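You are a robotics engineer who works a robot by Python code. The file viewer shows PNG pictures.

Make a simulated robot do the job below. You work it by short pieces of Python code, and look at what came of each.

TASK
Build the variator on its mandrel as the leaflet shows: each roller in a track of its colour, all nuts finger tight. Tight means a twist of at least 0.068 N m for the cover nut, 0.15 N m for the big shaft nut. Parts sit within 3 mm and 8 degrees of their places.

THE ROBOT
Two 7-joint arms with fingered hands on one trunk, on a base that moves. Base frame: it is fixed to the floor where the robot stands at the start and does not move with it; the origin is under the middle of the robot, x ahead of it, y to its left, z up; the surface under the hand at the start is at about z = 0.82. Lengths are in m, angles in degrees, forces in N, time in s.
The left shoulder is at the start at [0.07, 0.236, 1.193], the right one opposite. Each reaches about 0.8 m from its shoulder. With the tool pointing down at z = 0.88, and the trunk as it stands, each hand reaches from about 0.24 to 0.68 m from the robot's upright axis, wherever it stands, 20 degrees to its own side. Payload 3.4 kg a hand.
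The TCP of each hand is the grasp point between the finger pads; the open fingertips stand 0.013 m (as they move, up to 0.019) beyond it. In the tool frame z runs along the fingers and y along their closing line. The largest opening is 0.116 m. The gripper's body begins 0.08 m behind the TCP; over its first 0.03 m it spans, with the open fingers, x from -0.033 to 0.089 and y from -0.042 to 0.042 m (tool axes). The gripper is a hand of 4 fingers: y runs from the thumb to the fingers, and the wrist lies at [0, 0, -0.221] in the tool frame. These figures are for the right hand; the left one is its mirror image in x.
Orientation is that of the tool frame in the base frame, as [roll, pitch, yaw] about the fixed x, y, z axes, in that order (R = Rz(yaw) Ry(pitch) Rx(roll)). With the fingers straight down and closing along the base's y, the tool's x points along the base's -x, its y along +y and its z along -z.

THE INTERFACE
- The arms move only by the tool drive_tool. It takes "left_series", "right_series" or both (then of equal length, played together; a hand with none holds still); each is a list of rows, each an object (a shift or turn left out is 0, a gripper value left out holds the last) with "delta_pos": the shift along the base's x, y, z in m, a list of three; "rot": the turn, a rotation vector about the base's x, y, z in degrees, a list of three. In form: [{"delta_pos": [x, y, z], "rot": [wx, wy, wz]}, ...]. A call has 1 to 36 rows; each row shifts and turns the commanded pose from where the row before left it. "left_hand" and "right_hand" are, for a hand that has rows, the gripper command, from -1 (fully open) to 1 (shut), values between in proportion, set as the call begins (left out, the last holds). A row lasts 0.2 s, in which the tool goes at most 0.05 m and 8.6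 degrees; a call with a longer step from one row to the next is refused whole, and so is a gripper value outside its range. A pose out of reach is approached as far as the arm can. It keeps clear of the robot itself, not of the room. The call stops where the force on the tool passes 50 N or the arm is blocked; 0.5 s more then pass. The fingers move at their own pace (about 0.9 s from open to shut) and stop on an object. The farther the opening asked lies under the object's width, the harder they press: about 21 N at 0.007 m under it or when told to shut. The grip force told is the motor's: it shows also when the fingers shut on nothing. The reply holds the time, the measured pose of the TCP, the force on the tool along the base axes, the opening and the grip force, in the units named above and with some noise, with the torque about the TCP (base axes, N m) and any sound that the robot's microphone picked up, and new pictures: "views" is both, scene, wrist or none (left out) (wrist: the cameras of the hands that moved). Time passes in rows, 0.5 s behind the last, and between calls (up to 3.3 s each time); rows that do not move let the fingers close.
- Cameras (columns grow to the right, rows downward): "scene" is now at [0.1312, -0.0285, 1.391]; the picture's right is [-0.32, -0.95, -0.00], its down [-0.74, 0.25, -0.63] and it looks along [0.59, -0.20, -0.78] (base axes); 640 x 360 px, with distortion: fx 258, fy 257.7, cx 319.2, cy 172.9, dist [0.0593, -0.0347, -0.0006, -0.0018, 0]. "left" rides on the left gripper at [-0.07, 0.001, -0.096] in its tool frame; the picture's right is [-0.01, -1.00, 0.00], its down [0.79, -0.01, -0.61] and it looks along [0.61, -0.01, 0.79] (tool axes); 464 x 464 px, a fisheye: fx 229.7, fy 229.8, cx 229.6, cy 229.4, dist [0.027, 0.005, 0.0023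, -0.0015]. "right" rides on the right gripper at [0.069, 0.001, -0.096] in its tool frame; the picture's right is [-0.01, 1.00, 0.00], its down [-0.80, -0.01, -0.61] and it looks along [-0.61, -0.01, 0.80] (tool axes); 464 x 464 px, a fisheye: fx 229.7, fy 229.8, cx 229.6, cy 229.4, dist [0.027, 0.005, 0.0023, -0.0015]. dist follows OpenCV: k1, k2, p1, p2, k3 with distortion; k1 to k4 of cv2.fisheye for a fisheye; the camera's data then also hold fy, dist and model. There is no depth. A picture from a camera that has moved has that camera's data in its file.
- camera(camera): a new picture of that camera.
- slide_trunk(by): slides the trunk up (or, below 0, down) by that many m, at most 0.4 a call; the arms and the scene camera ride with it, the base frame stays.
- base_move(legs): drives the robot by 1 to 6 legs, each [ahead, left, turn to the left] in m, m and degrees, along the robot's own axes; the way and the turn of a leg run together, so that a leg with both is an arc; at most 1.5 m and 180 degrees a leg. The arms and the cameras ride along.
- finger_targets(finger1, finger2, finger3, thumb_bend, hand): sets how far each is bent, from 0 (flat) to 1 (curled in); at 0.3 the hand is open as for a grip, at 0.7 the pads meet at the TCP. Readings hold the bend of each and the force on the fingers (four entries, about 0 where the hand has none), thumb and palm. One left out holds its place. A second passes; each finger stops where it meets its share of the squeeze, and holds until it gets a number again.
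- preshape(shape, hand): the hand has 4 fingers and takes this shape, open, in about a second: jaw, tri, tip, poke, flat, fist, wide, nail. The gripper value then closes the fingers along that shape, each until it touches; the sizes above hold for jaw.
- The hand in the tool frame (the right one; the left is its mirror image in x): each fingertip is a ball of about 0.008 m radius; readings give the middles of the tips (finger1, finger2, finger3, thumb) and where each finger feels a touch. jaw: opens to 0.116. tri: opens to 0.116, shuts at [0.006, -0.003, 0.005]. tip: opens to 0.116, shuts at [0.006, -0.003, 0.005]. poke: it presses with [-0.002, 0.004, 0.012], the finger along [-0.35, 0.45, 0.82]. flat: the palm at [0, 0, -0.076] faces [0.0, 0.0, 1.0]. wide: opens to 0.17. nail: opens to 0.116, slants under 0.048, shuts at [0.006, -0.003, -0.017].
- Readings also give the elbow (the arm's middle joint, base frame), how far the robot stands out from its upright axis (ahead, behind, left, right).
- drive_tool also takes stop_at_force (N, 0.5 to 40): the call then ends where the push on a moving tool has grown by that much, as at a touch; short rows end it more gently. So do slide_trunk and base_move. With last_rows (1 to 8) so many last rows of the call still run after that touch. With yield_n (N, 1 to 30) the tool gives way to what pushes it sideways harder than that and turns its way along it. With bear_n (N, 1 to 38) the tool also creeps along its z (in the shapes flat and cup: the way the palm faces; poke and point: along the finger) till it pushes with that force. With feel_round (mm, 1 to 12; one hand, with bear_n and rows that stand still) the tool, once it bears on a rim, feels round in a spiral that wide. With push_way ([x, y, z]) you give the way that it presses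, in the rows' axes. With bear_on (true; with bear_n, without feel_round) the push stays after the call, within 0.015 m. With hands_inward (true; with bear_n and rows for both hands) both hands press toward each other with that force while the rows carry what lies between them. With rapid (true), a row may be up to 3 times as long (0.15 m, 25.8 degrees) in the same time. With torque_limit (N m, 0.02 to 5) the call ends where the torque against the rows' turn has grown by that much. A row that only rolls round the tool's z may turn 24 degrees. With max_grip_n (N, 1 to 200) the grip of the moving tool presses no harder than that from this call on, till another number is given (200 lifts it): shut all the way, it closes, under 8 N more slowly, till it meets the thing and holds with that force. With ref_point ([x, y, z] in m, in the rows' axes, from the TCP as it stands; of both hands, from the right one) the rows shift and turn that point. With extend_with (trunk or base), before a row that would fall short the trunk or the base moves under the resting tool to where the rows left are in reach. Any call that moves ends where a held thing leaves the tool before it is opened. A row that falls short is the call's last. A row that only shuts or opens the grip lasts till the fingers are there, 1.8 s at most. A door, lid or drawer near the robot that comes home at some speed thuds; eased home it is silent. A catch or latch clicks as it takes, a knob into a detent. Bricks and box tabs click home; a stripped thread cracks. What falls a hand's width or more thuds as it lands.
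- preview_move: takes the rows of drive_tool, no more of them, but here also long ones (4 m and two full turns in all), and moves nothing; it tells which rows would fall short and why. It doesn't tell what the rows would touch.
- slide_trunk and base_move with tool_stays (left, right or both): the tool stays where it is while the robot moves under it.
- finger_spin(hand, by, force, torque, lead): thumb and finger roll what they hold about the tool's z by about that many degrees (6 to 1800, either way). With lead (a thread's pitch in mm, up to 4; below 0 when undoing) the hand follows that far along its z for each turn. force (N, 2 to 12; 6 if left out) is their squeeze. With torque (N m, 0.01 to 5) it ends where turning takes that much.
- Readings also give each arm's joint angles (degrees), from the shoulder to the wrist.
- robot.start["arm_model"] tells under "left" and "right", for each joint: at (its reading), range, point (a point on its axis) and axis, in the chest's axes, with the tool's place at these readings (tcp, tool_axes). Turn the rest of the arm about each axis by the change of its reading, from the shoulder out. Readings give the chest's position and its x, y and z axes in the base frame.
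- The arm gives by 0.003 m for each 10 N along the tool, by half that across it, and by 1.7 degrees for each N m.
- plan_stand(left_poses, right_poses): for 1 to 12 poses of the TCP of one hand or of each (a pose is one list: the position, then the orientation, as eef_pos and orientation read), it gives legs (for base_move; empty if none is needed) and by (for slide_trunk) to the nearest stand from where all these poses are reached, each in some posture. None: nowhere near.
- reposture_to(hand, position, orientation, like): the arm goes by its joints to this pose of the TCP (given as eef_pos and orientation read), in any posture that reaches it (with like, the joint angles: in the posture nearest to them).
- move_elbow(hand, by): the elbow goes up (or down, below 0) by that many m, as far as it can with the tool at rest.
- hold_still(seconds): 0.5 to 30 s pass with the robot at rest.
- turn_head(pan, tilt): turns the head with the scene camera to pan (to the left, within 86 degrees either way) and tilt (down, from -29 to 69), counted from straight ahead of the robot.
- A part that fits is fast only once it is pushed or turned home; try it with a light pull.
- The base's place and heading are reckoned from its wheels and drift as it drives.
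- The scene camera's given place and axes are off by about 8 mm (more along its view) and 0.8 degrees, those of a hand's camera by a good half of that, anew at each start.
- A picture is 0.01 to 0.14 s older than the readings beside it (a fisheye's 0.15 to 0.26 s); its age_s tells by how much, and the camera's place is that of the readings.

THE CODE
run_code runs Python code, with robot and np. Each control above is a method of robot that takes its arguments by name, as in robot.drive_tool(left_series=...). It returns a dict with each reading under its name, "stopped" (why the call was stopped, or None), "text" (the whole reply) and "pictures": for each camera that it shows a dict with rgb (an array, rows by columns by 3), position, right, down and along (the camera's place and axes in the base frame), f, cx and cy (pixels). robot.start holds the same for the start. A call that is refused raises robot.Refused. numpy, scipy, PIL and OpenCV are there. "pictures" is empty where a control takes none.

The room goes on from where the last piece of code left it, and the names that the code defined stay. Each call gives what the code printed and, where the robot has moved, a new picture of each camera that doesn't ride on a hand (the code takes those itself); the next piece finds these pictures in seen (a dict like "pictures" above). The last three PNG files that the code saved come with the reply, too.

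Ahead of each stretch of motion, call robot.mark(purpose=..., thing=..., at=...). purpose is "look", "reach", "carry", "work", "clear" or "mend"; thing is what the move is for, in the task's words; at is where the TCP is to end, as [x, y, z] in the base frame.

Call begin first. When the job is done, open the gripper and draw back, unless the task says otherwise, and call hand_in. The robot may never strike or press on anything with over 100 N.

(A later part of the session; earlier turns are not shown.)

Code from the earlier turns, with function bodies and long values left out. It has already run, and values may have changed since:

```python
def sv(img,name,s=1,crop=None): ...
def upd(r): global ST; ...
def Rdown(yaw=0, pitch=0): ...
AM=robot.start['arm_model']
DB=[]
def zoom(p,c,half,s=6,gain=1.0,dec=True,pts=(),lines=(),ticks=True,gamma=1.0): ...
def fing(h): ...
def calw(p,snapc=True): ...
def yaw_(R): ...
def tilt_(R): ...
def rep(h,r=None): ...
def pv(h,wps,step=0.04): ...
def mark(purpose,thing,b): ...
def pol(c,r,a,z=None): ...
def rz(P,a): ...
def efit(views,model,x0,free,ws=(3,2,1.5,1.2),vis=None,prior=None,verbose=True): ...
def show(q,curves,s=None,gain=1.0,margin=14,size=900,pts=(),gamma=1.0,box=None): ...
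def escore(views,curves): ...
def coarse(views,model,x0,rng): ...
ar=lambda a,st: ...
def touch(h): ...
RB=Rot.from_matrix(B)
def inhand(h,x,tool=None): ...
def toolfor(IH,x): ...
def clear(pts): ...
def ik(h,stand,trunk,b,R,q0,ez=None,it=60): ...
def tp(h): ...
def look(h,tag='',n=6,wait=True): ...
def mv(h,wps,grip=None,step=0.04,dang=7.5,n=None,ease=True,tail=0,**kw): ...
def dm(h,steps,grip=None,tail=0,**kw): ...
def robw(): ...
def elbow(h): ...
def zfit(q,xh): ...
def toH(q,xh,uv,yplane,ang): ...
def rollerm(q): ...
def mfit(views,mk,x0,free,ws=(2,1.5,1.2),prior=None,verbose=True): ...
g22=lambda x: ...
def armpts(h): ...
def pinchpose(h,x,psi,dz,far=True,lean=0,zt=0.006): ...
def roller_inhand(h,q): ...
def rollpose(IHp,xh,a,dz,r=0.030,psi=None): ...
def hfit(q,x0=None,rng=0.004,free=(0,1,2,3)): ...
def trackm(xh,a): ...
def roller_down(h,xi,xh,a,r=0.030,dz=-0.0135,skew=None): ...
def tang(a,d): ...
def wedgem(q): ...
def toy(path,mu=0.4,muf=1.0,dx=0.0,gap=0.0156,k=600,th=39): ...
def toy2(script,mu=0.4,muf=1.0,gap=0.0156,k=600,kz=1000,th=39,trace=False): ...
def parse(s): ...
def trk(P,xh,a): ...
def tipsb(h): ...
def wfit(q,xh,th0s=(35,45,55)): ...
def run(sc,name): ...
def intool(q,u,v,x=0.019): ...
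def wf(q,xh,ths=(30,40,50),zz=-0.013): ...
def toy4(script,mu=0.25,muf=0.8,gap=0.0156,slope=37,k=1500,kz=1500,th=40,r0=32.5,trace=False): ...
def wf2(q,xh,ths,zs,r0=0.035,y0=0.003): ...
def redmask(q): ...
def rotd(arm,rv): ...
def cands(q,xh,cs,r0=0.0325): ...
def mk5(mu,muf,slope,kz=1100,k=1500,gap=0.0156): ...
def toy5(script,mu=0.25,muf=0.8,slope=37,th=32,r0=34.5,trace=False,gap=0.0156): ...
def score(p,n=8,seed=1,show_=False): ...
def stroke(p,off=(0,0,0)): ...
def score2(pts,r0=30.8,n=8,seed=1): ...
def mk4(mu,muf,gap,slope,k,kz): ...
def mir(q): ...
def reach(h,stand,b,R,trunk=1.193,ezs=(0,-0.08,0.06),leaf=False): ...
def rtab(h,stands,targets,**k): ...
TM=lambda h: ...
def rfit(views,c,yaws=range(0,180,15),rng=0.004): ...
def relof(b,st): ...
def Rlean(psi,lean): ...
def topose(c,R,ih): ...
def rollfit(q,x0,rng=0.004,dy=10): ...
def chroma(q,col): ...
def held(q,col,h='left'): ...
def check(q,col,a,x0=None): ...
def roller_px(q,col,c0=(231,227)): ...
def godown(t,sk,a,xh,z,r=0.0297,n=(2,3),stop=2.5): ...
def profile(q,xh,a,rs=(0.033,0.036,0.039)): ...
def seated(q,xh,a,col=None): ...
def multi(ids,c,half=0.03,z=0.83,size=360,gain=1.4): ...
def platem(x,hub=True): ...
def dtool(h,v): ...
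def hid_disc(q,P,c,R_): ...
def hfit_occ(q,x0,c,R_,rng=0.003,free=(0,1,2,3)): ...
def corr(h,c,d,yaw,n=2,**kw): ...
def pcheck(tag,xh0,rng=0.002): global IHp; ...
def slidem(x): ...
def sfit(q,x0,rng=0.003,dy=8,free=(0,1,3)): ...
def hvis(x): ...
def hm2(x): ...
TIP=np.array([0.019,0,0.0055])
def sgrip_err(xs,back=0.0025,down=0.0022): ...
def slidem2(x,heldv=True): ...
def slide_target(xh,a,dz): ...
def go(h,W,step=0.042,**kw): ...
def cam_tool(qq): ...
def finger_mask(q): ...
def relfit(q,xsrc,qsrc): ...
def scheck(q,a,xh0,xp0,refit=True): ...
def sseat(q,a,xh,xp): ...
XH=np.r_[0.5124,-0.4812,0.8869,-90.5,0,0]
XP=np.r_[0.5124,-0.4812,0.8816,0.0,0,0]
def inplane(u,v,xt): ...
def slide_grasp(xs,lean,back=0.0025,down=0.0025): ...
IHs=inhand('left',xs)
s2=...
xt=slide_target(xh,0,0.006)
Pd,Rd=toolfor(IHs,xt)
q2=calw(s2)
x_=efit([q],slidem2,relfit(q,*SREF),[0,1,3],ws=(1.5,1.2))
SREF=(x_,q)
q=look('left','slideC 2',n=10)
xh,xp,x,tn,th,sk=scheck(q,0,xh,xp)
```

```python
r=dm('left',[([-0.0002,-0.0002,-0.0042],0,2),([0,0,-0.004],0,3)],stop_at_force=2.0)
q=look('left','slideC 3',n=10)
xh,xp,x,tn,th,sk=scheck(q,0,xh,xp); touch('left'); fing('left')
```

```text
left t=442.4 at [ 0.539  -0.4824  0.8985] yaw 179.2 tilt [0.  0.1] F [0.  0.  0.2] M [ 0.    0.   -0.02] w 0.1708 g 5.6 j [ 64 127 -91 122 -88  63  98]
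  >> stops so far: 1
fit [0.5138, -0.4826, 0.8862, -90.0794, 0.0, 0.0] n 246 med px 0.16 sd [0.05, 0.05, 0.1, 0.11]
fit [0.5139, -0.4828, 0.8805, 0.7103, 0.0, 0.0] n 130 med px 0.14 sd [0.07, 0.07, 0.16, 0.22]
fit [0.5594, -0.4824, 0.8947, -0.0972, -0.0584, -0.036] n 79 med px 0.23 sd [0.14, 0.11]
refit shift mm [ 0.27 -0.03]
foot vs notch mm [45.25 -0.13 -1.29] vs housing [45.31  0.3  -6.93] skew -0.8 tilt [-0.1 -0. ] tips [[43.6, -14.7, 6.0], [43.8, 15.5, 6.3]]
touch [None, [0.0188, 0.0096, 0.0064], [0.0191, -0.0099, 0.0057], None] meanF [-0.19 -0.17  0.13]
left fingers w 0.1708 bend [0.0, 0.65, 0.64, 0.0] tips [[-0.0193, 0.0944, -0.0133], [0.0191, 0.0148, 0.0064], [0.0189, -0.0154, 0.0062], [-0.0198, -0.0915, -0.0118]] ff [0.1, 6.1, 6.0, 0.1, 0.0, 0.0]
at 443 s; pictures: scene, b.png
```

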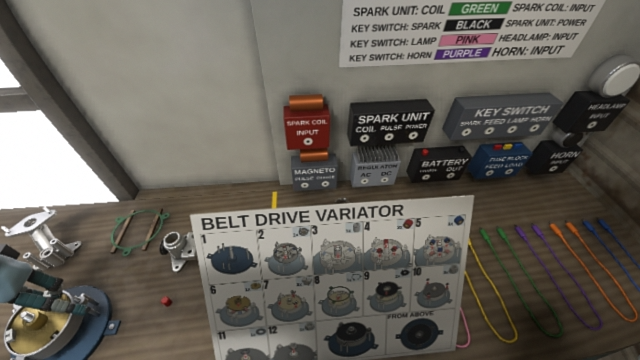

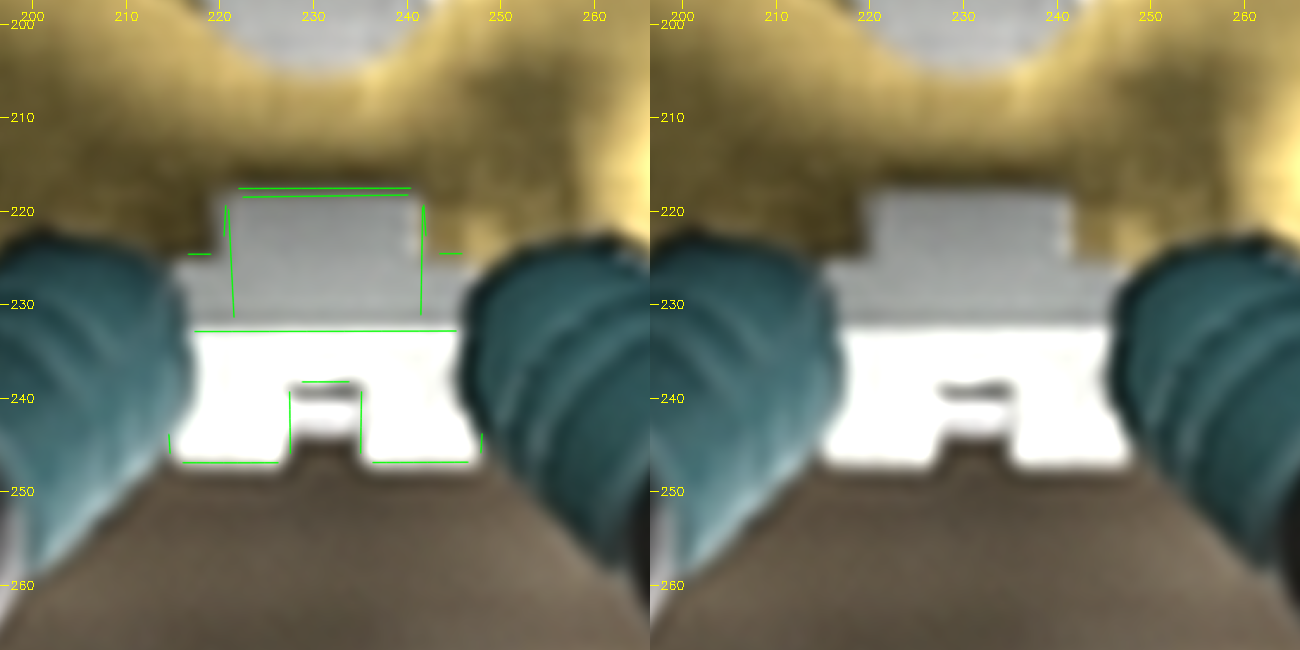

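```python
b,R=tp('left'); mark('clear','slide',b+[0,0,0.05])
r=upd(robot.finger_targets(hand='left',finger2=0.612,finger3=0.612)); fing('left')
q=look('left','slideC released',n=10); touch('left')
xh,xp=sseat(q,0,xh,xp)
v51=calw(DB[51]); v138=calw(DB[138]); v139=calw(DB[139])
print([DB[i]['tag'] for i in (137,138,139)])
best=[]
for a in range(0,360,10):
    x0=np.r_[0.647,-1.003,0.836,a,0,0]; x1=coarse([v51],slidem,x0,{0:ar(0.006,0.001),1:ar(0.006,0.001)}); best.append((escore([v51],slidem(x1)),x1))
best.sort(key=lambda t:-t[0]); print([(round(s,2),np.round(x,3)[[0,1,3]].tolist()) for s,x in best[:4]])
xsB=efit([v51],slidem,best[0][1],[0,1,3],ws=(1.5,1.2))
sv(np.hstack([show(v,slidem(xsB),size=400,margin=8,gain=2.5) for v in (v51,v138,v139)]),'a.png')
```

```text
left fingers w 0.1708 bend [0.0, 0.62, 0.63, 0.0] tips [[-0.0193, 0.0944, -0.0133], [0.0189, 0.0187, 0.0062], [0.0187, -0.0171, 0.0071], [-0.0198, -0.0915, -0.0118]] ff [0.1, 0.0, 0.1, 0.0, 0.2, 0.0]
touch None meanF [ 0.04  0.02 -0.05]
fit [0.5145, -0.4825, 0.8862, -89.6314, 0.0, 0.0] n 240 med px 0.17 sd [0.06, 0.05, 0.11, 0.1]
fit [0.5141, -0.4829, 0.8805, 0.7161, 0.0, 0.0] n 135 med px 0.14 sd [0.07, 0.07, 0.17, 0.21]
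['blueB high', 'blueB hover', 'blueB grip']
[(np.float64(5.9), [0.646, -1.004, 200.0]), (np.float64(5.89), [0.646, -1.004, 190.0]), (np.float64(5.48), [0.646, -0.999, 10.0]), (np.float64(5.48), [0.647, -1.003, 20.0])]
fit [0.6464, -1.0054, 0.836, 199.3342, 0.0, 0.0] n 55 med px 0.17 sd [0.32, 0.47, 2.54]
at 445 s; pictures: scene, b.png, a.png
```

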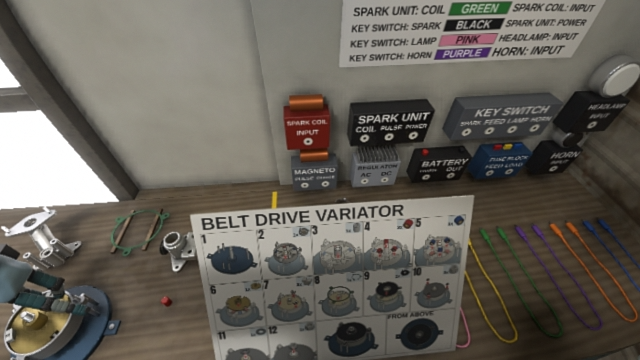

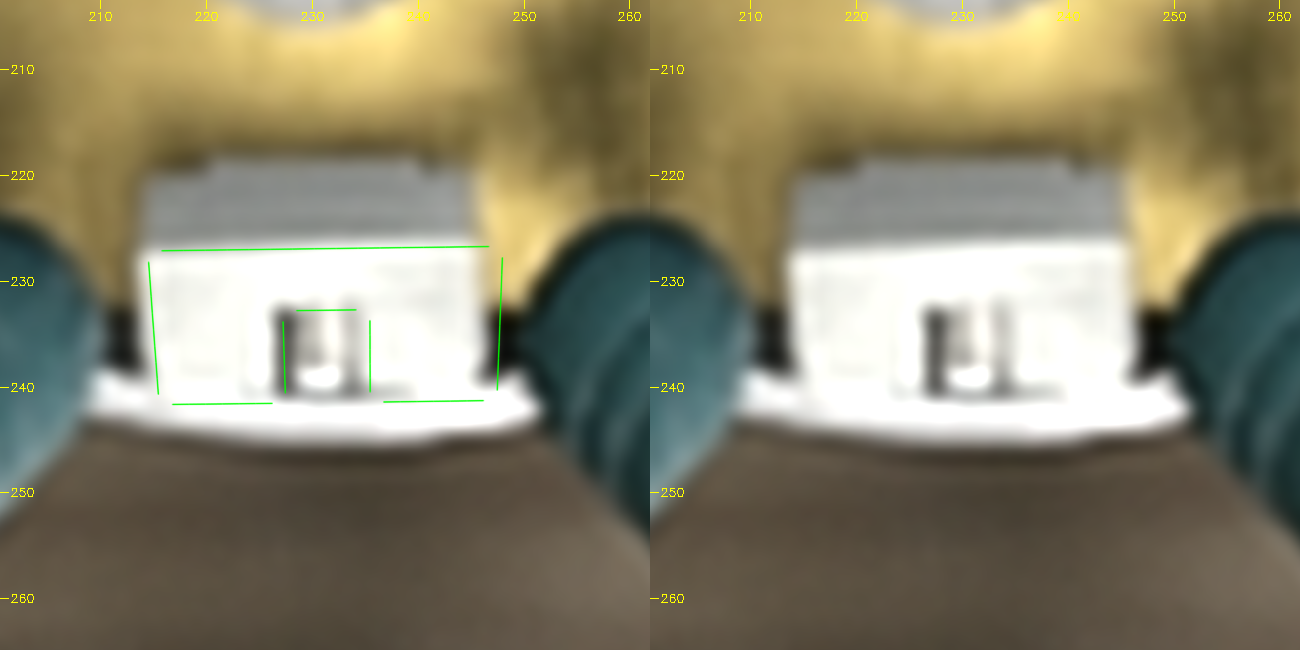

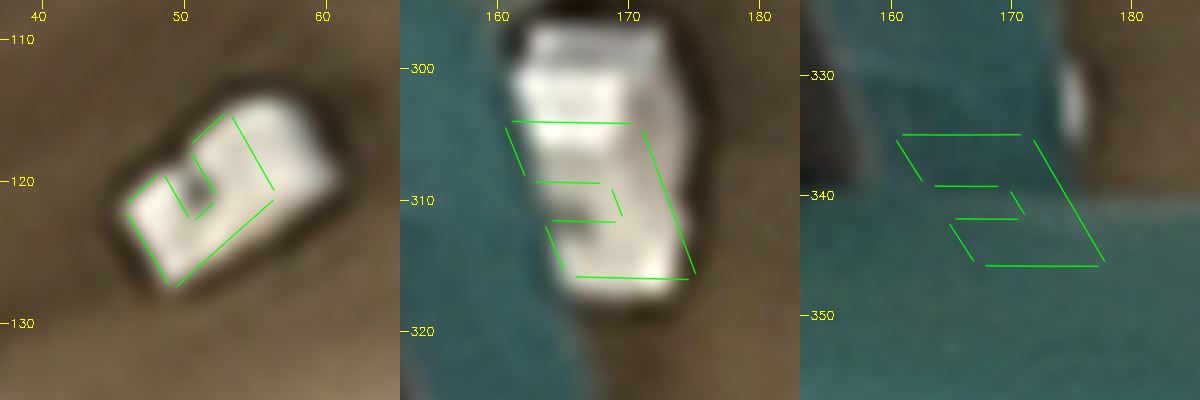

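```python
XH=np.r_[0.5140,-0.4822,0.8864,-89.8,0,0]; XP=np.r_[0.514,-0.4825,0.8807,0.6,0,0]
st=robw(); print(st)
xs=xsB.copy(); xs[3]=197
def scan(Pg,Rg,st,trs=(1.193,1.25,1.30,1.35),ezs=(-0.05,0,0.05,0.10,0.15)):
    for tr in trs:
        for ez in ezs:
            for q0 in ([100,30,-120,90,-90,70,0],):
                qq,e,m,pts=ik('left',st,tr,Pg,Rg,q0,ez,60); qq[6]=(qq[6]+180)%360-180
                rng_=np.array(AM['left']['range']); m=np.minimum(qq-rng_[:,0],rng_[:,1]-qq).min()
                if e<0.002 and m>-5: print('  trunk',tr,'ez',ez,'margin %.0f'%m,'clear %.3f'%clear(pts),np.round(qq).astype(int).tolist(),'elbow',np.round(pts[1],3))
for lean in (0,12):
    Pg,Rg=slide_grasp(xs,lean); print('lean',lean,Pg); scan(Pg,Rg,st)
```

```text
(np.float64(0.19643707853109313), np.float64(-0.9317097008229375), np.float64(-15.337417008316338))
lean 0 [ 0.667  -0.9992  0.839 ]
  trunk 1.193 ez -0.05 margin 40 clear 0.013 [80, 22, -101, 86, -98, 75, 8] elbow [ 0.595 -0.715  1.143]
  trunk 1.193 ez 0 margin 29 clear 0.032 [93, 18, -118, 86, -85, 64, 9] elbow [ 0.599 -0.733  1.193]
  trunk 1.193 ez 0.05 margin 12 clear 0.038 [105, 10, -135, 86, -68, 51, 5] elbow [ 0.591 -0.767  1.243]
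  trunk 1.25 ez -0.05 margin 33 clear 0.031 [82, 17, -114, 79, -93, 63, 7] elbow [ 0.594 -0.738  1.2  ]
  trunk 1.25 ez 0 margin 14 clear 0.041 [94, 9, -133, 79, -76, 50, 6] elbow [ 0.595 -0.772  1.25 ]
  trunk 1.3 ez -0.05 margin 19 clear 0.039 [83, 9, -128, 71, -83, 51, 5] elbow [ 0.59  -0.773  1.25 ]
lean 12 [ 0.6677 -0.999   0.8349]
  trunk 1.193 ez -0.05 margin 41 clear 0.023 [80, 21, -102, 76, -83, 74, -5] elbow [ 0.595 -0.719  1.143]
  trunk 1.193 ez 0 margin 25 clear 0.042 [93, 16, -122, 76, -65, 62, -8] elbow [ 0.599 -0.74   1.193]
  trunk 1.193 ez 0.05 margin 4 clear 0.055 [105, 5, -143, 76, -38, 51, -19] elbow [ 0.587 -0.783  1.243]
  trunk 1.25 ez -0.05 margin 30 clear 0.042 [82, 15, -117, 68, -73, 62, -10] elbow [ 0.593 -0.747  1.2  ]
  trunk 1.25 ez 0 margin 6 clear 0.059 [95, 5, -141, 68, -45, 49, -19] elbow [ 0.591 -0.788  1.25 ]
  trunk 1.3 ez -0.05 margin 10 clear 0.056 [84, 4, -137, 59, -51, 50, -20] elbow [ 0.585 -0.792  1.25 ]
at 445 s; pictures: none, as the robot has not moved
```

```python
Pg,Rg=slide_grasp(xs,0)
b,R=tp('left')
W=[(b+[0,0,0.055],R),((0.60,-0.60,1.0),Rdown(135)),((0.68,-0.79,1.0),Rdown(75)),(np.r_[Pg[:2],0.985],Rg)]
r=pv('left',W,0.045)
if 'every row' in r['text']:
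    r=mv('left',W[:1],step=0.03)
    mark('reach','slide',Pg)
    r=mv('left',W[1:],step=0.045,dang=8.3)
    print(np.round(armpts('left'),3),clear(armpts('left')))
    q=look('left','slideB high'); xs=sfit(q,xs,0.004,8)
    sv(q['rgb'],'a.png',2); sv(show(q,slidem(xs),size=500,margin=20,gain=1.5),'c.png')
```

```text
preview left : every row is in reach
left t=446.0 at [ 0.5385 -0.4823  0.9536] yaw 179.2 tilt [0.  0.1] F [ 0.1 -0.4  0.5] M [ 0.   -0.01  0.01] w 0.1708 g 0.0 j [ 65 132 -82 124 -82  72  96]
  >> stops so far: 1
left t=450.8 at [ 0.667  -0.9992  0.985 ] yaw 17.0 tilt [-0.  0.] F [ 0.8 -0.1 -0.1] M [-0.01  0.02 -0.05] w 0.1709 g 0.1 j [ 80  26 -75  94 -98 101   9]
  >> stops so far: 1
[[ 0.326 -0.726  1.19 ]
 [ 0.598 -0.705  1.154]
 [ 0.667 -0.997  1.208]] 0.043006282032828816
fit [0.6461, -1.0052, 0.836, 200.4186, 0.0, 0.0] n 62 med px 0.31 sd [0.22, 0.29, 2.03]
at 451 s; pictures: scene, a.png, c.png
```

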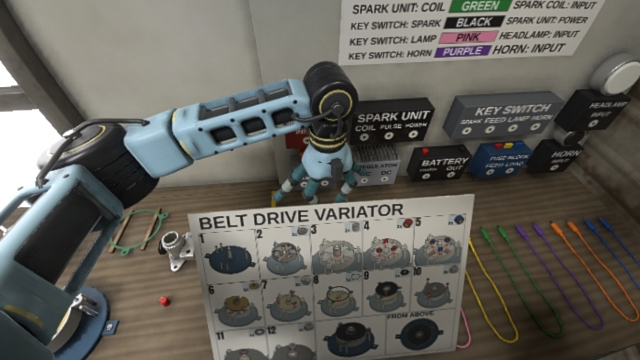

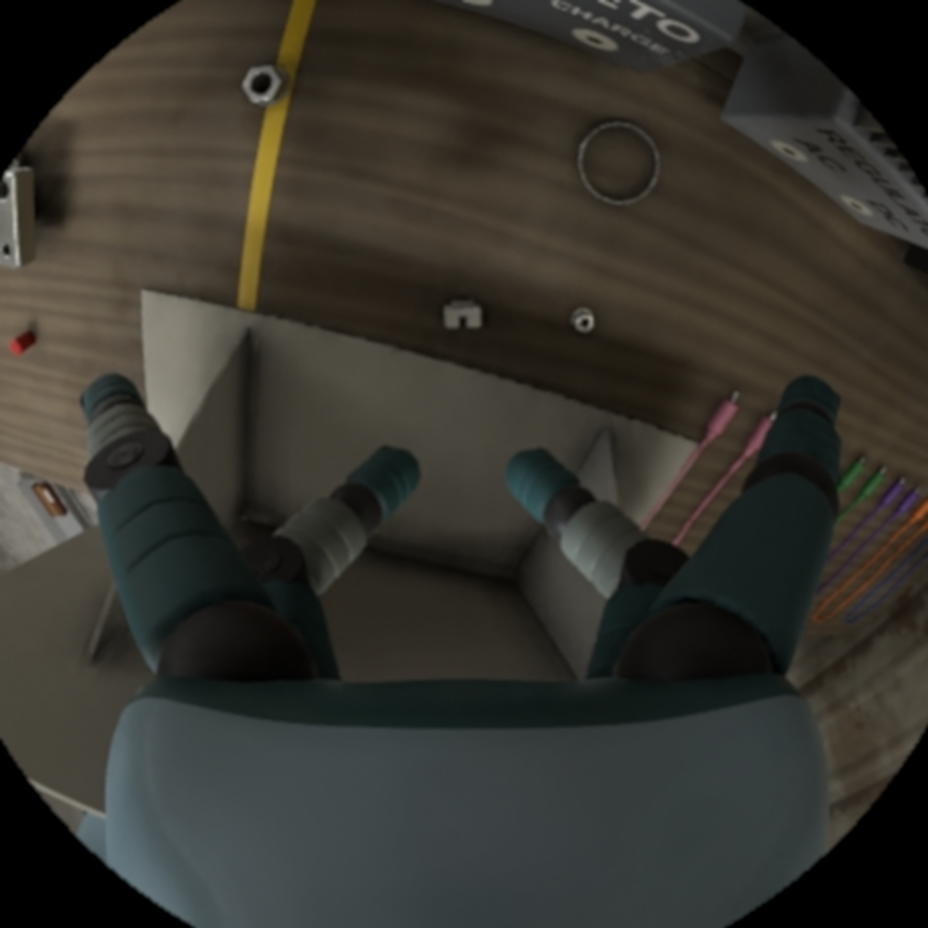

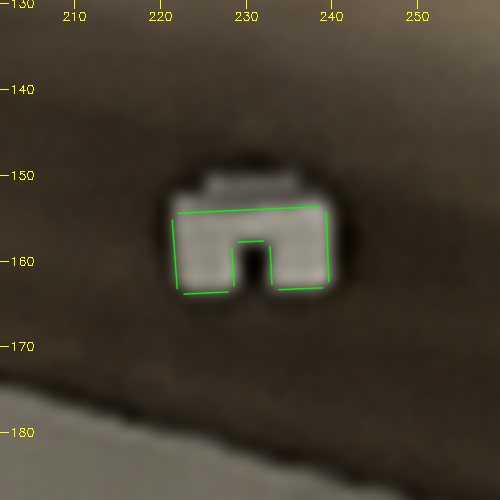

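```python
r=upd(robot.move_elbow(hand='left',by=0.10)); rep('left'); print(np.round(armpts('left'),3),clear(armpts('left')))
Pg,Rg=slide_grasp(xs,0)
r=mv('left',[(Pg+[0,0,0.07],Rg)],step=0.035); print(np.round(armpts('left'),3),clear(armpts('left')))
if clear(armpts('left'))>0.04:
    r=mv('left',[(Pg+[0,0,0.022],Rg)],step=0.03); print(np.round(armpts('left'),3),clear(armpts('left')))
    q=look('left','slideB hover'); xs=sfit(q,xs,0.003,4); e,dy=sgrip_err(xs); rep('left')
    x_=efit([q],lambda x:slidem2(x,False),xs,[0,1,2,3],ws=(1.5,1.2)); sgrip_err(x_)
    sv(q['rgb'],'a.png',2); sv(show(q,slidem(xs),size=500,margin=30,gain=1.4),'c.png')
```

```text
left t=452.6 at [ 0.6682 -0.9996  0.986 ] yaw 16.9 tilt [-0.1  0.2] F [ 0.4  0.3 -0.2] M [-0.03  0.    0.01] w 0.1709 g 0.0 j [ 106   26 -107   94  -76   79    8]
[[ 0.326 -0.728  1.194]
 [ 0.593 -0.706  1.257]
 [ 0.666 -0.998  1.209]] 0.10232035447423994
left t=454.8 at [ 0.6663 -0.9977  0.909 ] yaw 20.4 tilt [-0.  0.] F [-0.6  0.8  0.8] M [-0.02 -0.01 -0.02] w 0.1709 g 0.1 j [  99   25 -112   95  -84   71   14]
  >> stops so far: 1
[[ 0.326 -0.728  1.194]
 [ 0.599 -0.71   1.223]
 [ 0.662 -0.994  1.131]] 0.05559156042851168
left t=456.1 at [ 0.6663 -0.9977  0.861 ] yaw 20.4 tilt [-0.  0.] F [0.  0.  0.7] M [0.02 0.03 0.01] w 0.1709 g 0.1 j [  94   23 -114   93  -88   67   14]
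  >> stops so far: 1
[[ 0.326 -0.728  1.194]
 [ 0.601 -0.717  1.199]
 [ 0.659 -0.993  1.084]] 0.03573818609583977
fit [0.6461, -1.0064, 0.836, 198.1315, 0.0, 0.0] n 64 med px 0.25 sd [0.15, 0.16, 1.18]
grasp point minus tips, bench mm [  3.5  -3.1 -20.9] yaw err -2.3
left t=456.6 at [ 0.6627 -0.9958  0.8603] yaw 20.5 tilt [ 0.2 -0.1] F [-0.7 -0.4  0. ] M [ 0.03 -0.03  0.02] w 0.1709 g 0.0 j [  94   23 -114   93  -88   67   14]
fit [0.6474, -1.0057, 0.8384, 198.8294, 0.0, 0.0] n 92 med px 0.17 sd [0.58, 0.29, 0.98, 0.9]
grasp point minus tips, bench mm [  4.8  -2.4 -18.6] yaw err -1.6
at 457 s; pictures: scene, a.png, c.png
```

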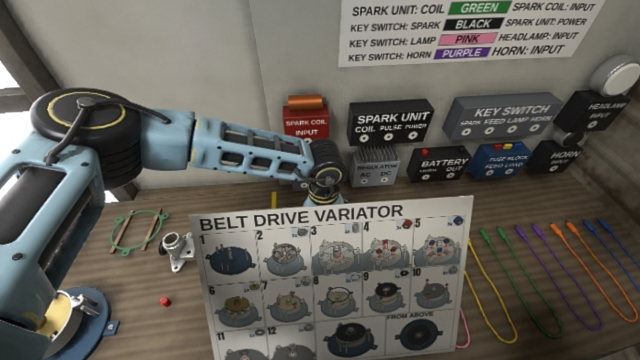

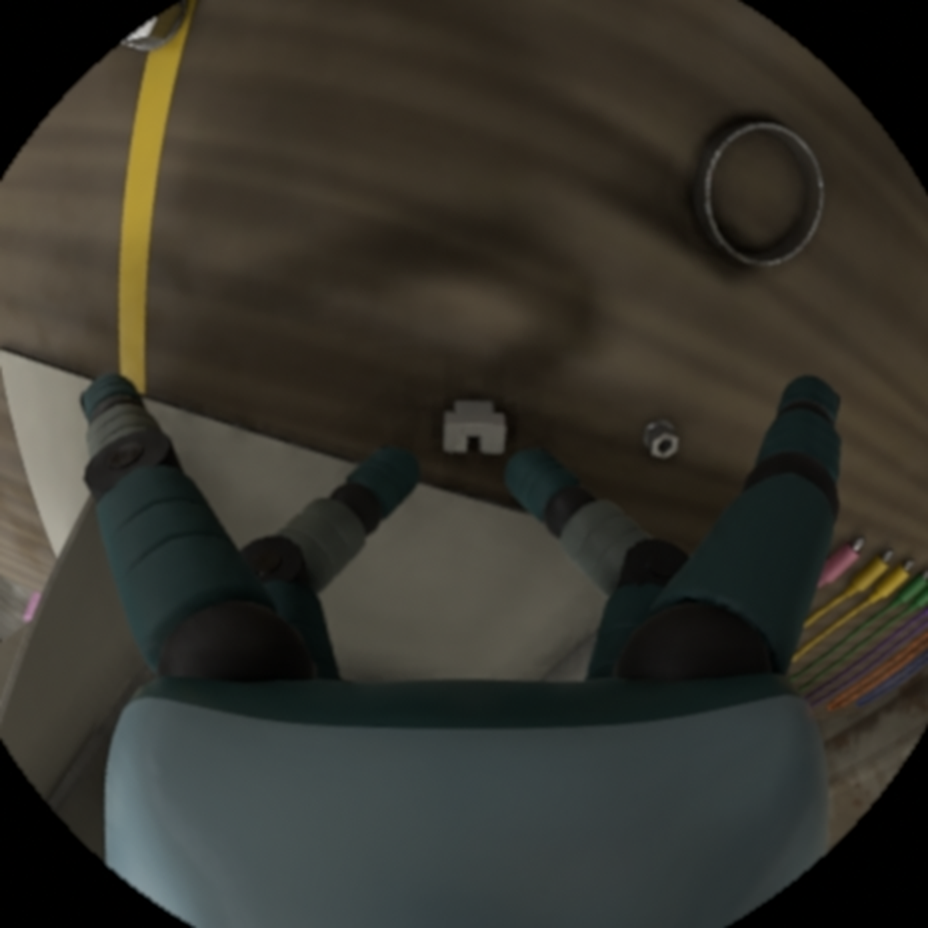

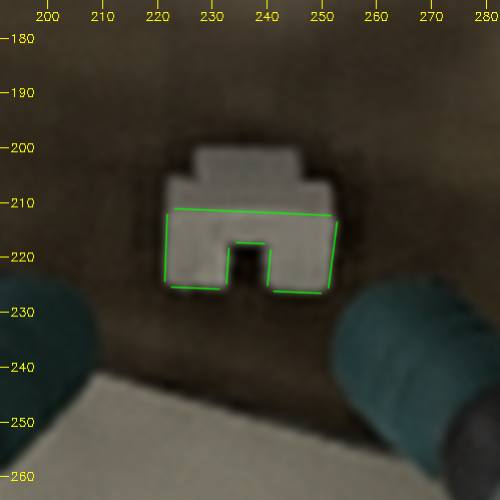

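```python
b,R=tp('left'); T=b+(RB*R).apply(TIP)
r=corr('left',T,[0.0026,-0.002,-0.008],-2.0,n=3,stop_at_force=3)
q=look('left','slideC2 mid'); xs=sfit(q,xs,0.002,4); e,dy=sgrip_err(xs); rep('left'); print(clear(armpts('left')))
x_=efit([q],lambda x:slidem2(x,False),xs,[0,1,2,3],ws=(1.5,1.2)); sgrip_err(x_)
sv(show(q,slidem(xs),size=500,margin=30,gain=1.4),'c.png')
```

```text
left t=457.9 at [ 0.6656 -0.9985  0.8523] yaw 18.5 tilt [ 0.2 -0.1] F [-0.2 -0.7 -0.4] M [-0.01 -0.    0.02] w 0.1709 g 0.2 j [  92   22 -114   90  -88   66   11]
  >> stops so far: 1
fit [0.6453, -1.0063, 0.836, 198.6015, 0.0, 0.0] n 64 med px 0.16 sd [0.15, 0.15, 1.2]
grasp point minus tips, bench mm [  0.2  -0.6 -12.9] yaw err 0.2
left t=458.4 at [ 0.6655 -0.9988  0.8522] yaw 18.4 tilt [ 0.1 -0.2] F [ 0.1 -0.4  0. ] M [-0.01  0.02  0.01] w 0.1709 g 0.0 j [  92   22 -114   91  -88   66   11]
0.034599210717523934
fit [0.6466, -1.0058, 0.838, 199.0828, 0.0, 0.0] n 92 med px 0.15 sd [0.58, 0.24, 0.87, 0.73]
grasp point minus tips, bench mm [  1.5  -0.1 -10.9] yaw err 0.7
at 458 s; pictures: scene, c.png
```

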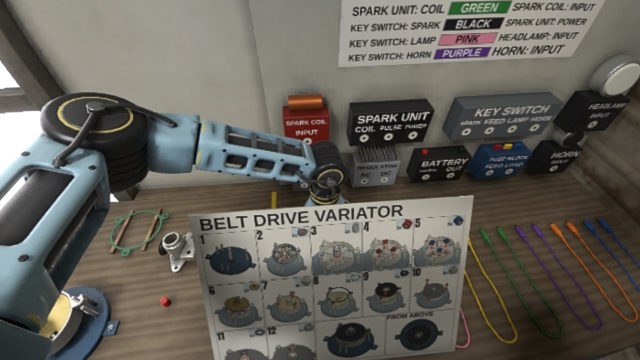

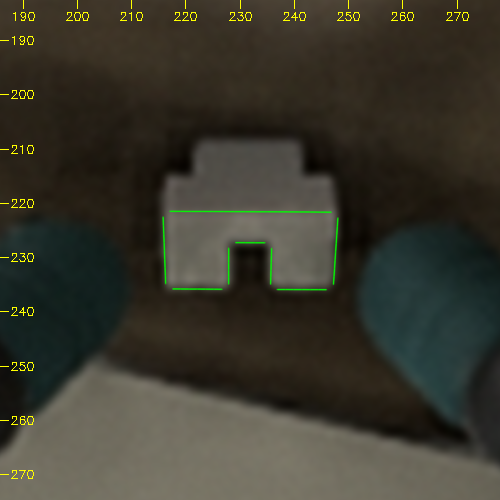

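```python
r=dm('left',[([0.0003,-0.0002,-0.0122],0,3)],stop_at_force=3)
r=upd(robot.finger_targets(hand='left',finger2=0.665,finger3=0.665)); fing('left')
q=look('left','slideB grip',n=10)
xs=efit([q],slidem2,coarse([q],slidem2,np.r_[xs[:2],0.8366,xs[3:]],{0:ar(0.002,0.0005),1:ar(0.002,0.0005)}),[0,1,3],ws=(1.5,1.2)); sgrip_err(xs)
x_=efit([q],slidem2,xs,[0,1,2,3,4,5],ws=(1.5,1.2))
IHs=inhand('left',xs); fing('left'); touch('left'); print(np.round(IHs[0]*1e3,1),clear(armpts('left')))
sv(show(q,slidem2(xs),size=700,margin=20,gain=1.6),'c.png')
```

```text
left t=459.5 at [ 0.6658 -0.999   0.84  ] yaw 18.4 tilt [ 0.1 -0.2] F [-0.3 -0.3  0.5] M [ 0.    0.   -0.02] w 0.1709 g 0.0 j [  91   21 -115   89  -89   65   11]
  >> stops so far: 1
left fingers w 0.1709 bend [0.0, 0.64, 0.65, 0.0] tips [[-0.0193, 0.0944, -0.0133], [0.0183, 0.0159, 0.006], [0.0185, -0.0164, 0.0067], [-0.0198, -0.0915, -0.0118]] ff [0.1, 6.3, 6.6, 0.2, 0.0, 0.0]
fit [0.6461, -1.0069, 0.8366, 198.1277, 0.0, 0.0] n 80 med px 0.32 sd [0.16, 0.11, 1.05]
grasp point minus tips, bench mm [0.2 0.3 0.3] yaw err -0.3
fit [0.6476, -1.0064, 0.8388, 197.7856, 0.7627, -1.0256] n 80 med px 0.13 sd [0.91, 0.33, 1.09, 1.97, 1.76, 1.5]
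left fingers w 0.1709 bend [0.0, 0.64, 0.65, 0.0] tips [[-0.0193, 0.0944, -0.0133], [0.0183, 0.0159, 0.006], [0.0185, -0.0164, 0.0067], [-0.0198, -0.0915, -0.0118]] ff [0.0, 6.4, 6.6, 0.0, 0.1, 0.0]
touch [None, [0.0186, 0.0105, 0.0053], [0.0192, -0.0102, 0.0062], None] meanF [0.34 0.1  1.34]
[21.2  0.2  3. ] 0.030298787708524233
at 461 s; pictures: scene, c.png
```

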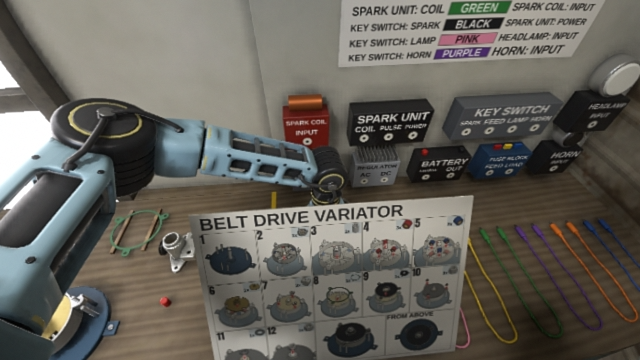

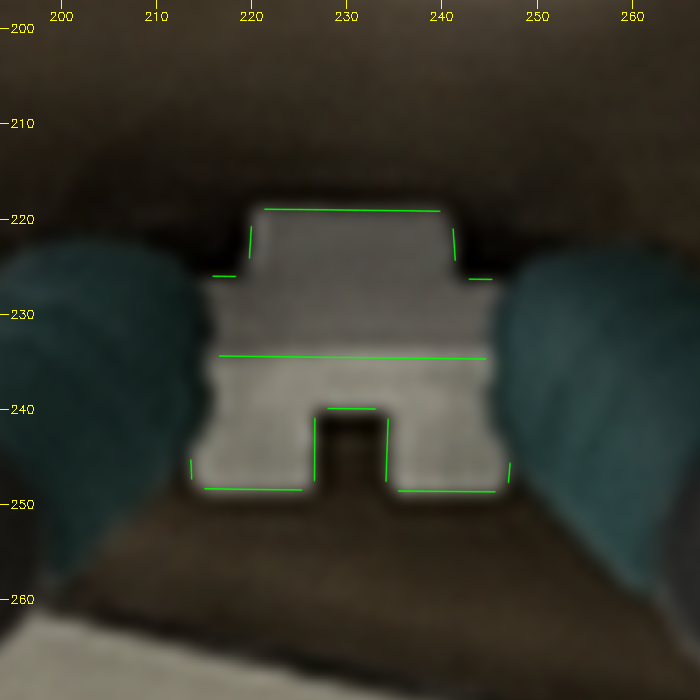

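```python
SREF=(xs,q)
xt=slide_target(XH,240,0.007); Pd,Rd=toolfor(IHs,xt); print(Pd,yaw_(Rd),tilt_(Rd))
b,R=tp('left')
mark('carry','slide',Pd-[0,0,0.015])
W=[(b+[0.003,0,0.06],R),(b+[0.01,0.02,0.14],R),((0.68,-0.79,1.0),Rdown(35)),((0.565,-0.60,0.99),Rdown(55)),(Pd+[0,0,0.035],Rd),(Pd,Rd)]
r=go('left',W,step=0.042); fing('left')
if r and not r['stopped']:
    q=look('left','slideB over notch',n=10)
    x_=efit([q],slidem2,relfit(q,*SREF),[0,1,3],ws=(1.5,1.2)); print(np.round((x_-relfit(q,*SREF))[:4]*[1e3,1e3,1e3,1],2)); SREF0=SREF; SREF=(x_,q)
    xh,xp,x,tn,th,sk=scheck(q,240,XH,XP)
    sv(zoom(q,(231,170),110,4.2,1.0),'a.png')
```

```text
[ 0.502  -0.5034  0.9119] 60.46502290664565 [ 0.1536 -0.1248]
preview left : every row is in reach
left t=466.3 at [ 0.502  -0.5034  0.9119] yaw 60.5 tilt [ 0.2 -0.1] F [ 0.2 -0.  -0.6] M [0.02 0.01 0.  ] w 0.1709 g 6.2 j [ 102  140 -107  131 -103   88  -22]
  >> stops so far: 1
left fingers w 0.1709 bend [0.0, 0.64, 0.65, 0.0] tips [[-0.0193, 0.0944, -0.0133], [0.0183, 0.0159, 0.006], [0.0188, -0.0149, 0.0057], [-0.0198, -0.0915, -0.0118]] ff [0.1, 6.1, 6.1, 0.0, 0.0, 0.0]
fit [0.4932, -0.521, 0.9095, -119.7807, 0.0112, -0.2873] n 80 med px 0.15 sd [0.11, 0.1, 0.76]
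[0.25 0.55 0.   0.34]
fit [0.5136, -0.4821, 0.8869, -89.8713, 0.0, 0.0] n 249 med px 0.19 sd [0.06, 0.06, 0.14, 0.11]
fit [0.513, -0.4826, 0.8809, 1.5156, 0.0, 0.0] n 145 med px 0.14 sd [0.09, 0.08, 0.2, 0.18]
fit [0.4932, -0.5209, 0.9095, -119.7807, 0.0112, -0.2873] n 80 med px 0.15 sd [0.11, 0.1]
refit shift mm [0.   0.04]
foot vs notch mm [43.14  0.99 13.16] vs housing [43.81  1.69  7.13] skew -1.3 tilt [ 0.  -0.3] tips [[41.6, -14.0, 19.5], [42.1, 16.8, 20.1]]
at 467 s; pictures: scene, b.png, a.png
```

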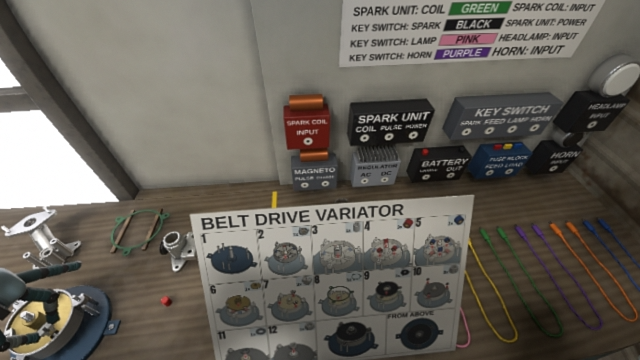

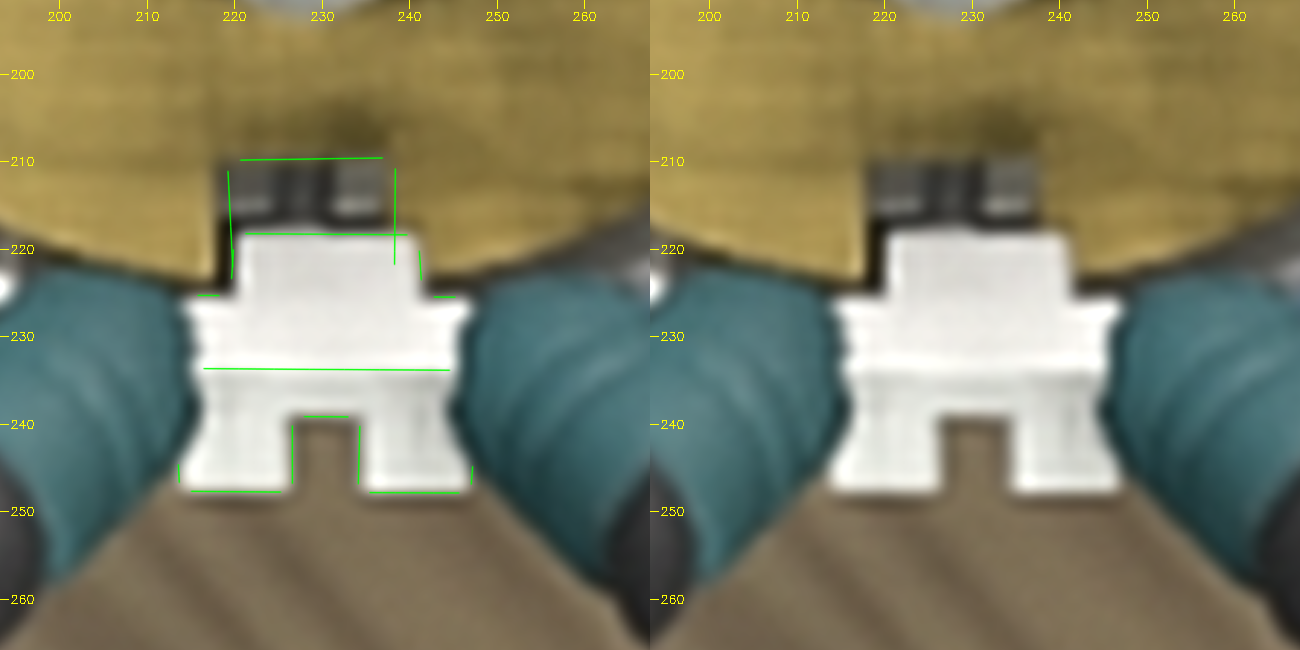

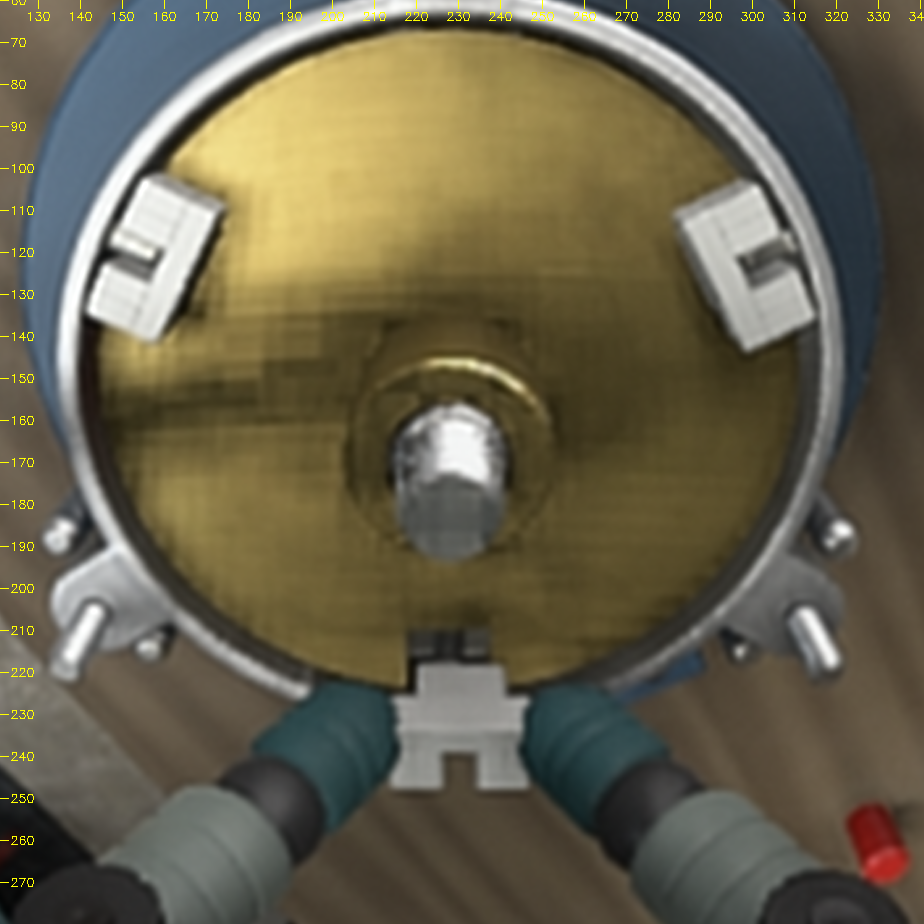

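```python
_fm=finger_mask
def finger_mask(q):
    v0=_fm(q)
    def vis(qq,ci,c):
        ok=v0(qq,ci,c)
        if c[:,2].mean()<XH[2]-0.003:
            for a_ in (0,120): ok&=np.linalg.norm(c[:,:2]-pol(XH,0.047,a_)[:2],axis=1)>0.017
        return ok
    return vis
XP[3]=0.3
xh,xp,x,tn,th,sk=scheck(q,240,xh,XP)
d=rz([(0.0459-th[0])*0.75,-tn[1]*0.6,-0.0062],240)
r=corr('left',x,d,0,n=3,stop_at_force=2.0)
q=look('left','slideB 2',n=10)
xh,xp,x,tn,th,sk=scheck(q,240,xh,xp); touch('left')
```

```text
fit [0.5136, -0.4821, 0.8869, -89.8646, 0.0, 0.0] n 249 med px 0.18 sd [0.06, 0.06, 0.14, 0.11]
fit [0.513, -0.4826, 0.881, -0.0653, 0.0, 0.0] n 99 med px 0.11 sd [0.11, 0.09, 0.21, 0.34]
fit [0.4932, -0.5209, 0.9095, -119.7807, 0.0112, -0.2873] n 80 med px 0.15 sd [0.11, 0.1]
refit shift mm [0.   0.04]
foot vs notch mm [43.11  2.17 13.08] vs housing [43.82  1.68  7.15] skew 0.3 tilt [ 0.  -0.3] tips [[41.6, -14.0, 19.6], [42.1, 16.8, 20.1]]
left t=467.9 at [ 0.5017 -0.504   0.9064] yaw 60.1 tilt [ 0.4 -0.1] F [-0.   0.1 -0.3] M [0.02 0.01 0.03] w 0.1709 g 6.1 j [  97  140 -106  131 -102   85  -21]
  >> stops so far: 1
fit [0.5146, -0.4821, 0.8878, -90.0389, 0.0, 0.0] n 245 med px 0.17 sd [0.05, 0.06, 0.13, 0.1]
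fit [0.514, -0.4826, 0.8819, -0.3979, 0.0, 0.0] n 87 med px 0.13 sd [0.1, 0.09, 0.21, 0.59]
fit [0.4912, -0.5214, 0.9035, -119.481, -0.004, -0.2371] n 76 med px 0.22 sd [0.12, 0.11]
refit shift mm [0.04 0.03]
foot vs notch mm [44.95  0.03  6.17] vs housing [45.68 -0.51  0.21] skew 0.9 tilt [-0.  -0.2] tips [[43.6, -16.2, 12.6], [43.8, 14.6, 13.2]]
touch [None, [0.0195, 0.0099, 0.0056], [0.0195, -0.0092, 0.0061], None] meanF [-0.27  0.49 -0.04]
at 468 s; pictures: scene, b.png
```

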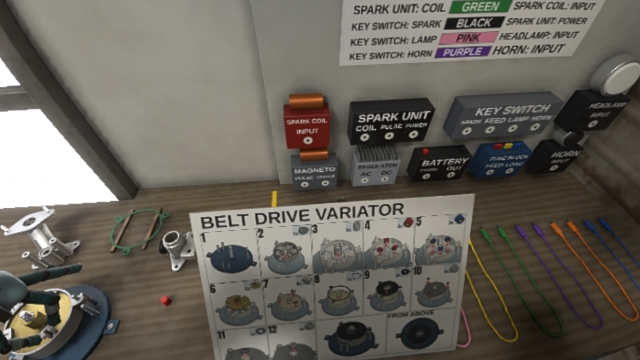

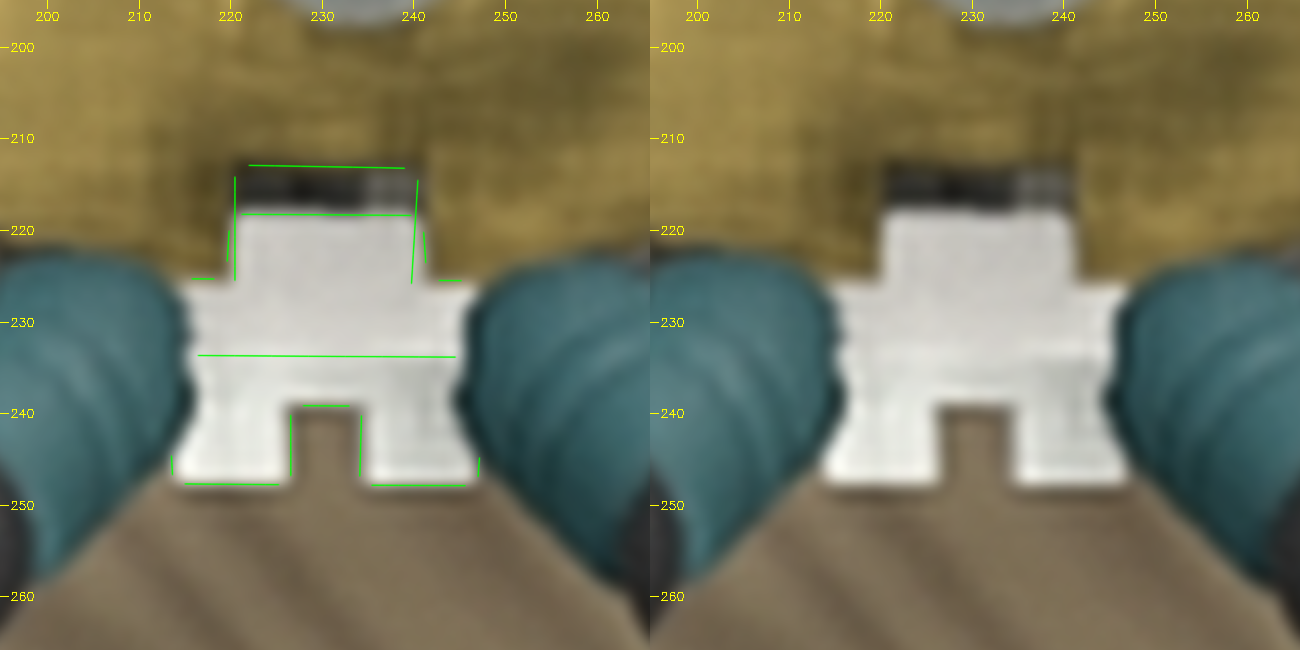

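```python
d=rz([0.0002,0.0004,-0.0036],240)
r=dm('left',[(d,0,2),([0,0,-0.0037],0,3)],stop_at_force=2.0)
q=look('left','slideB 3',n=10)
xh,xp,x,tn,th,sk=scheck(q,240,xh,xp); touch('left'); fing('left')
```

```text
left t=469.7 at [ 0.5018 -0.504   0.8993] yaw 60.4 tilt [ 0.4 -0.1] F [-0.6  0.6  0.7] M [0.   0.03 0.01] w 0.1709 g 6.7 j [  97  139 -107  131 -102   83  -21]
  >> stops so far: 1
fit [0.5141, -0.4815, 0.8874, -89.8206, 0.0, 0.0] n 245 med px 0.29 sd [0.05, 0.07, 0.13, 0.11]
fit [0.5136, -0.4821, 0.8814, 0.4427, 0.0, 0.0] n 78 med px 0.11 sd [0.11, 0.09, 0.18, 2.95]
fit [0.4912, -0.5218, 0.8959, -119.4105, -0.0128, -0.2122] n 76 med px 0.10 sd [0.1, 0.11]
refit shift mm [-0.11 -0.03]
foot vs notch mm [45.47  0.23 -1.02] vs housing [46.2   0.27 -7.07] skew 0.1 tilt [-0.  -0.2] tips [[44.0, -15.4, 5.4], [44.4, 15.4, 5.9]]
touch [None, [0.0193, 0.0114, 0.0072], [0.0187, -0.01, 0.0058], None] meanF [-0.16  0.71  0.53]
left fingers w 0.1709 bend [0.0, 0.64, 0.65, 0.0] tips [[-0.0193, 0.0944, -0.0133], [0.0183, 0.0159, 0.006], [0.0188, -0.0149, 0.0057], [-0.0198, -0.0915, -0.0118]] ff [0.0, 7.4, 5.8, 0.1, 0.1, 0.0]
at 470 s; pictures: scene, b.png
```

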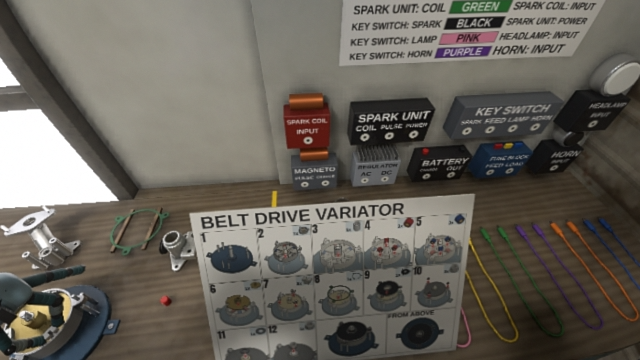

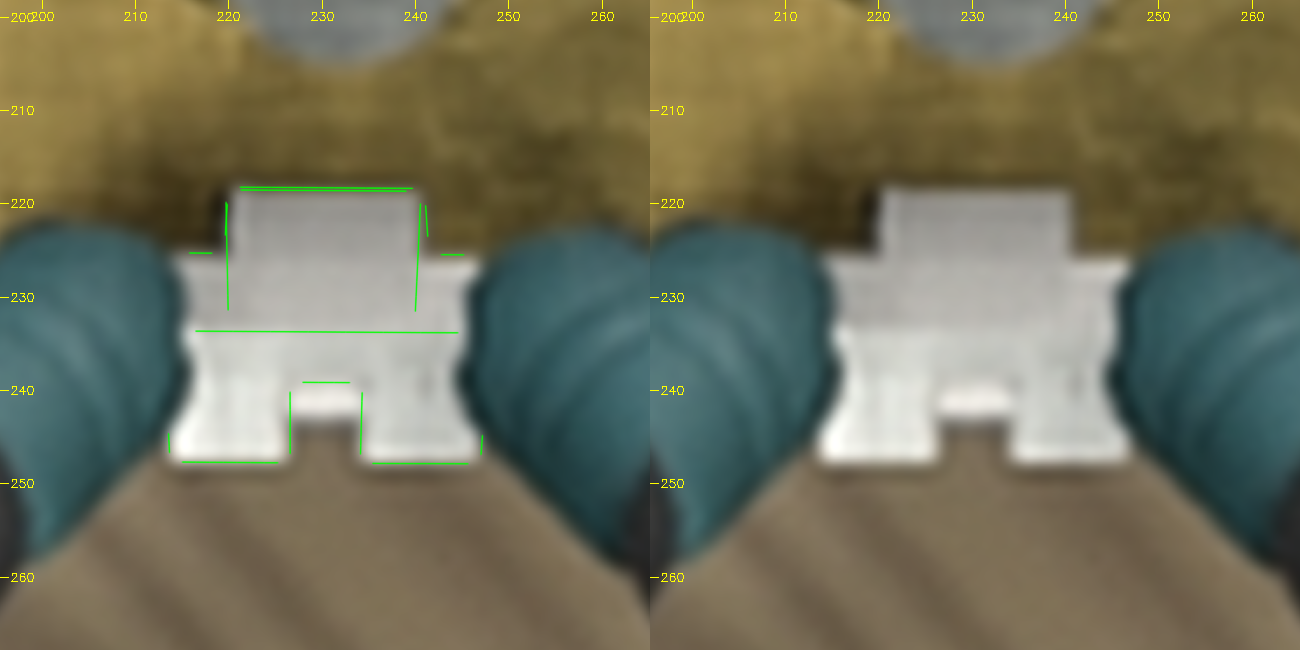

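```python
b,R=tp('left'); mark('clear','slide',b+[0,0,0.05])
r=upd(robot.finger_targets(hand='left',finger2=0.612,finger3=0.612)); fing('left')
q=look('left','slideB released',n=10); touch('left')
xh,xp=sseat(q,240,xh,xp)
```

```text
left fingers w 0.1709 bend [0.0, 0.6, 0.6, 0.0] tips [[-0.0193, 0.0944, -0.0133], [0.0196, 0.0227, 0.0049], [0.0191, -0.022, 0.0057], [-0.0198, -0.0915, -0.0118]] ff [0.1, 2.9, 1.9, 0.0, 0.0, 0.0]
touch [None, [0.0229, 0.0273, 0.0121], [0.0232, -0.0266, 0.0116], None] meanF [1.66 1.88 1.07]
fit [0.5126, -0.4828, 0.8877, -89.7457, 0.0, 0.0] n 237 med px 0.38 sd [0.06, 0.09, 0.15, 0.12]
fit [0.5132, -0.4817, 0.8824, 2.1242, 0.0, 0.0] n 68 med px 0.22 sd [4.23, 11.26, 28.93, 7472.43]
at 472 s; pictures: scene, b.png
```

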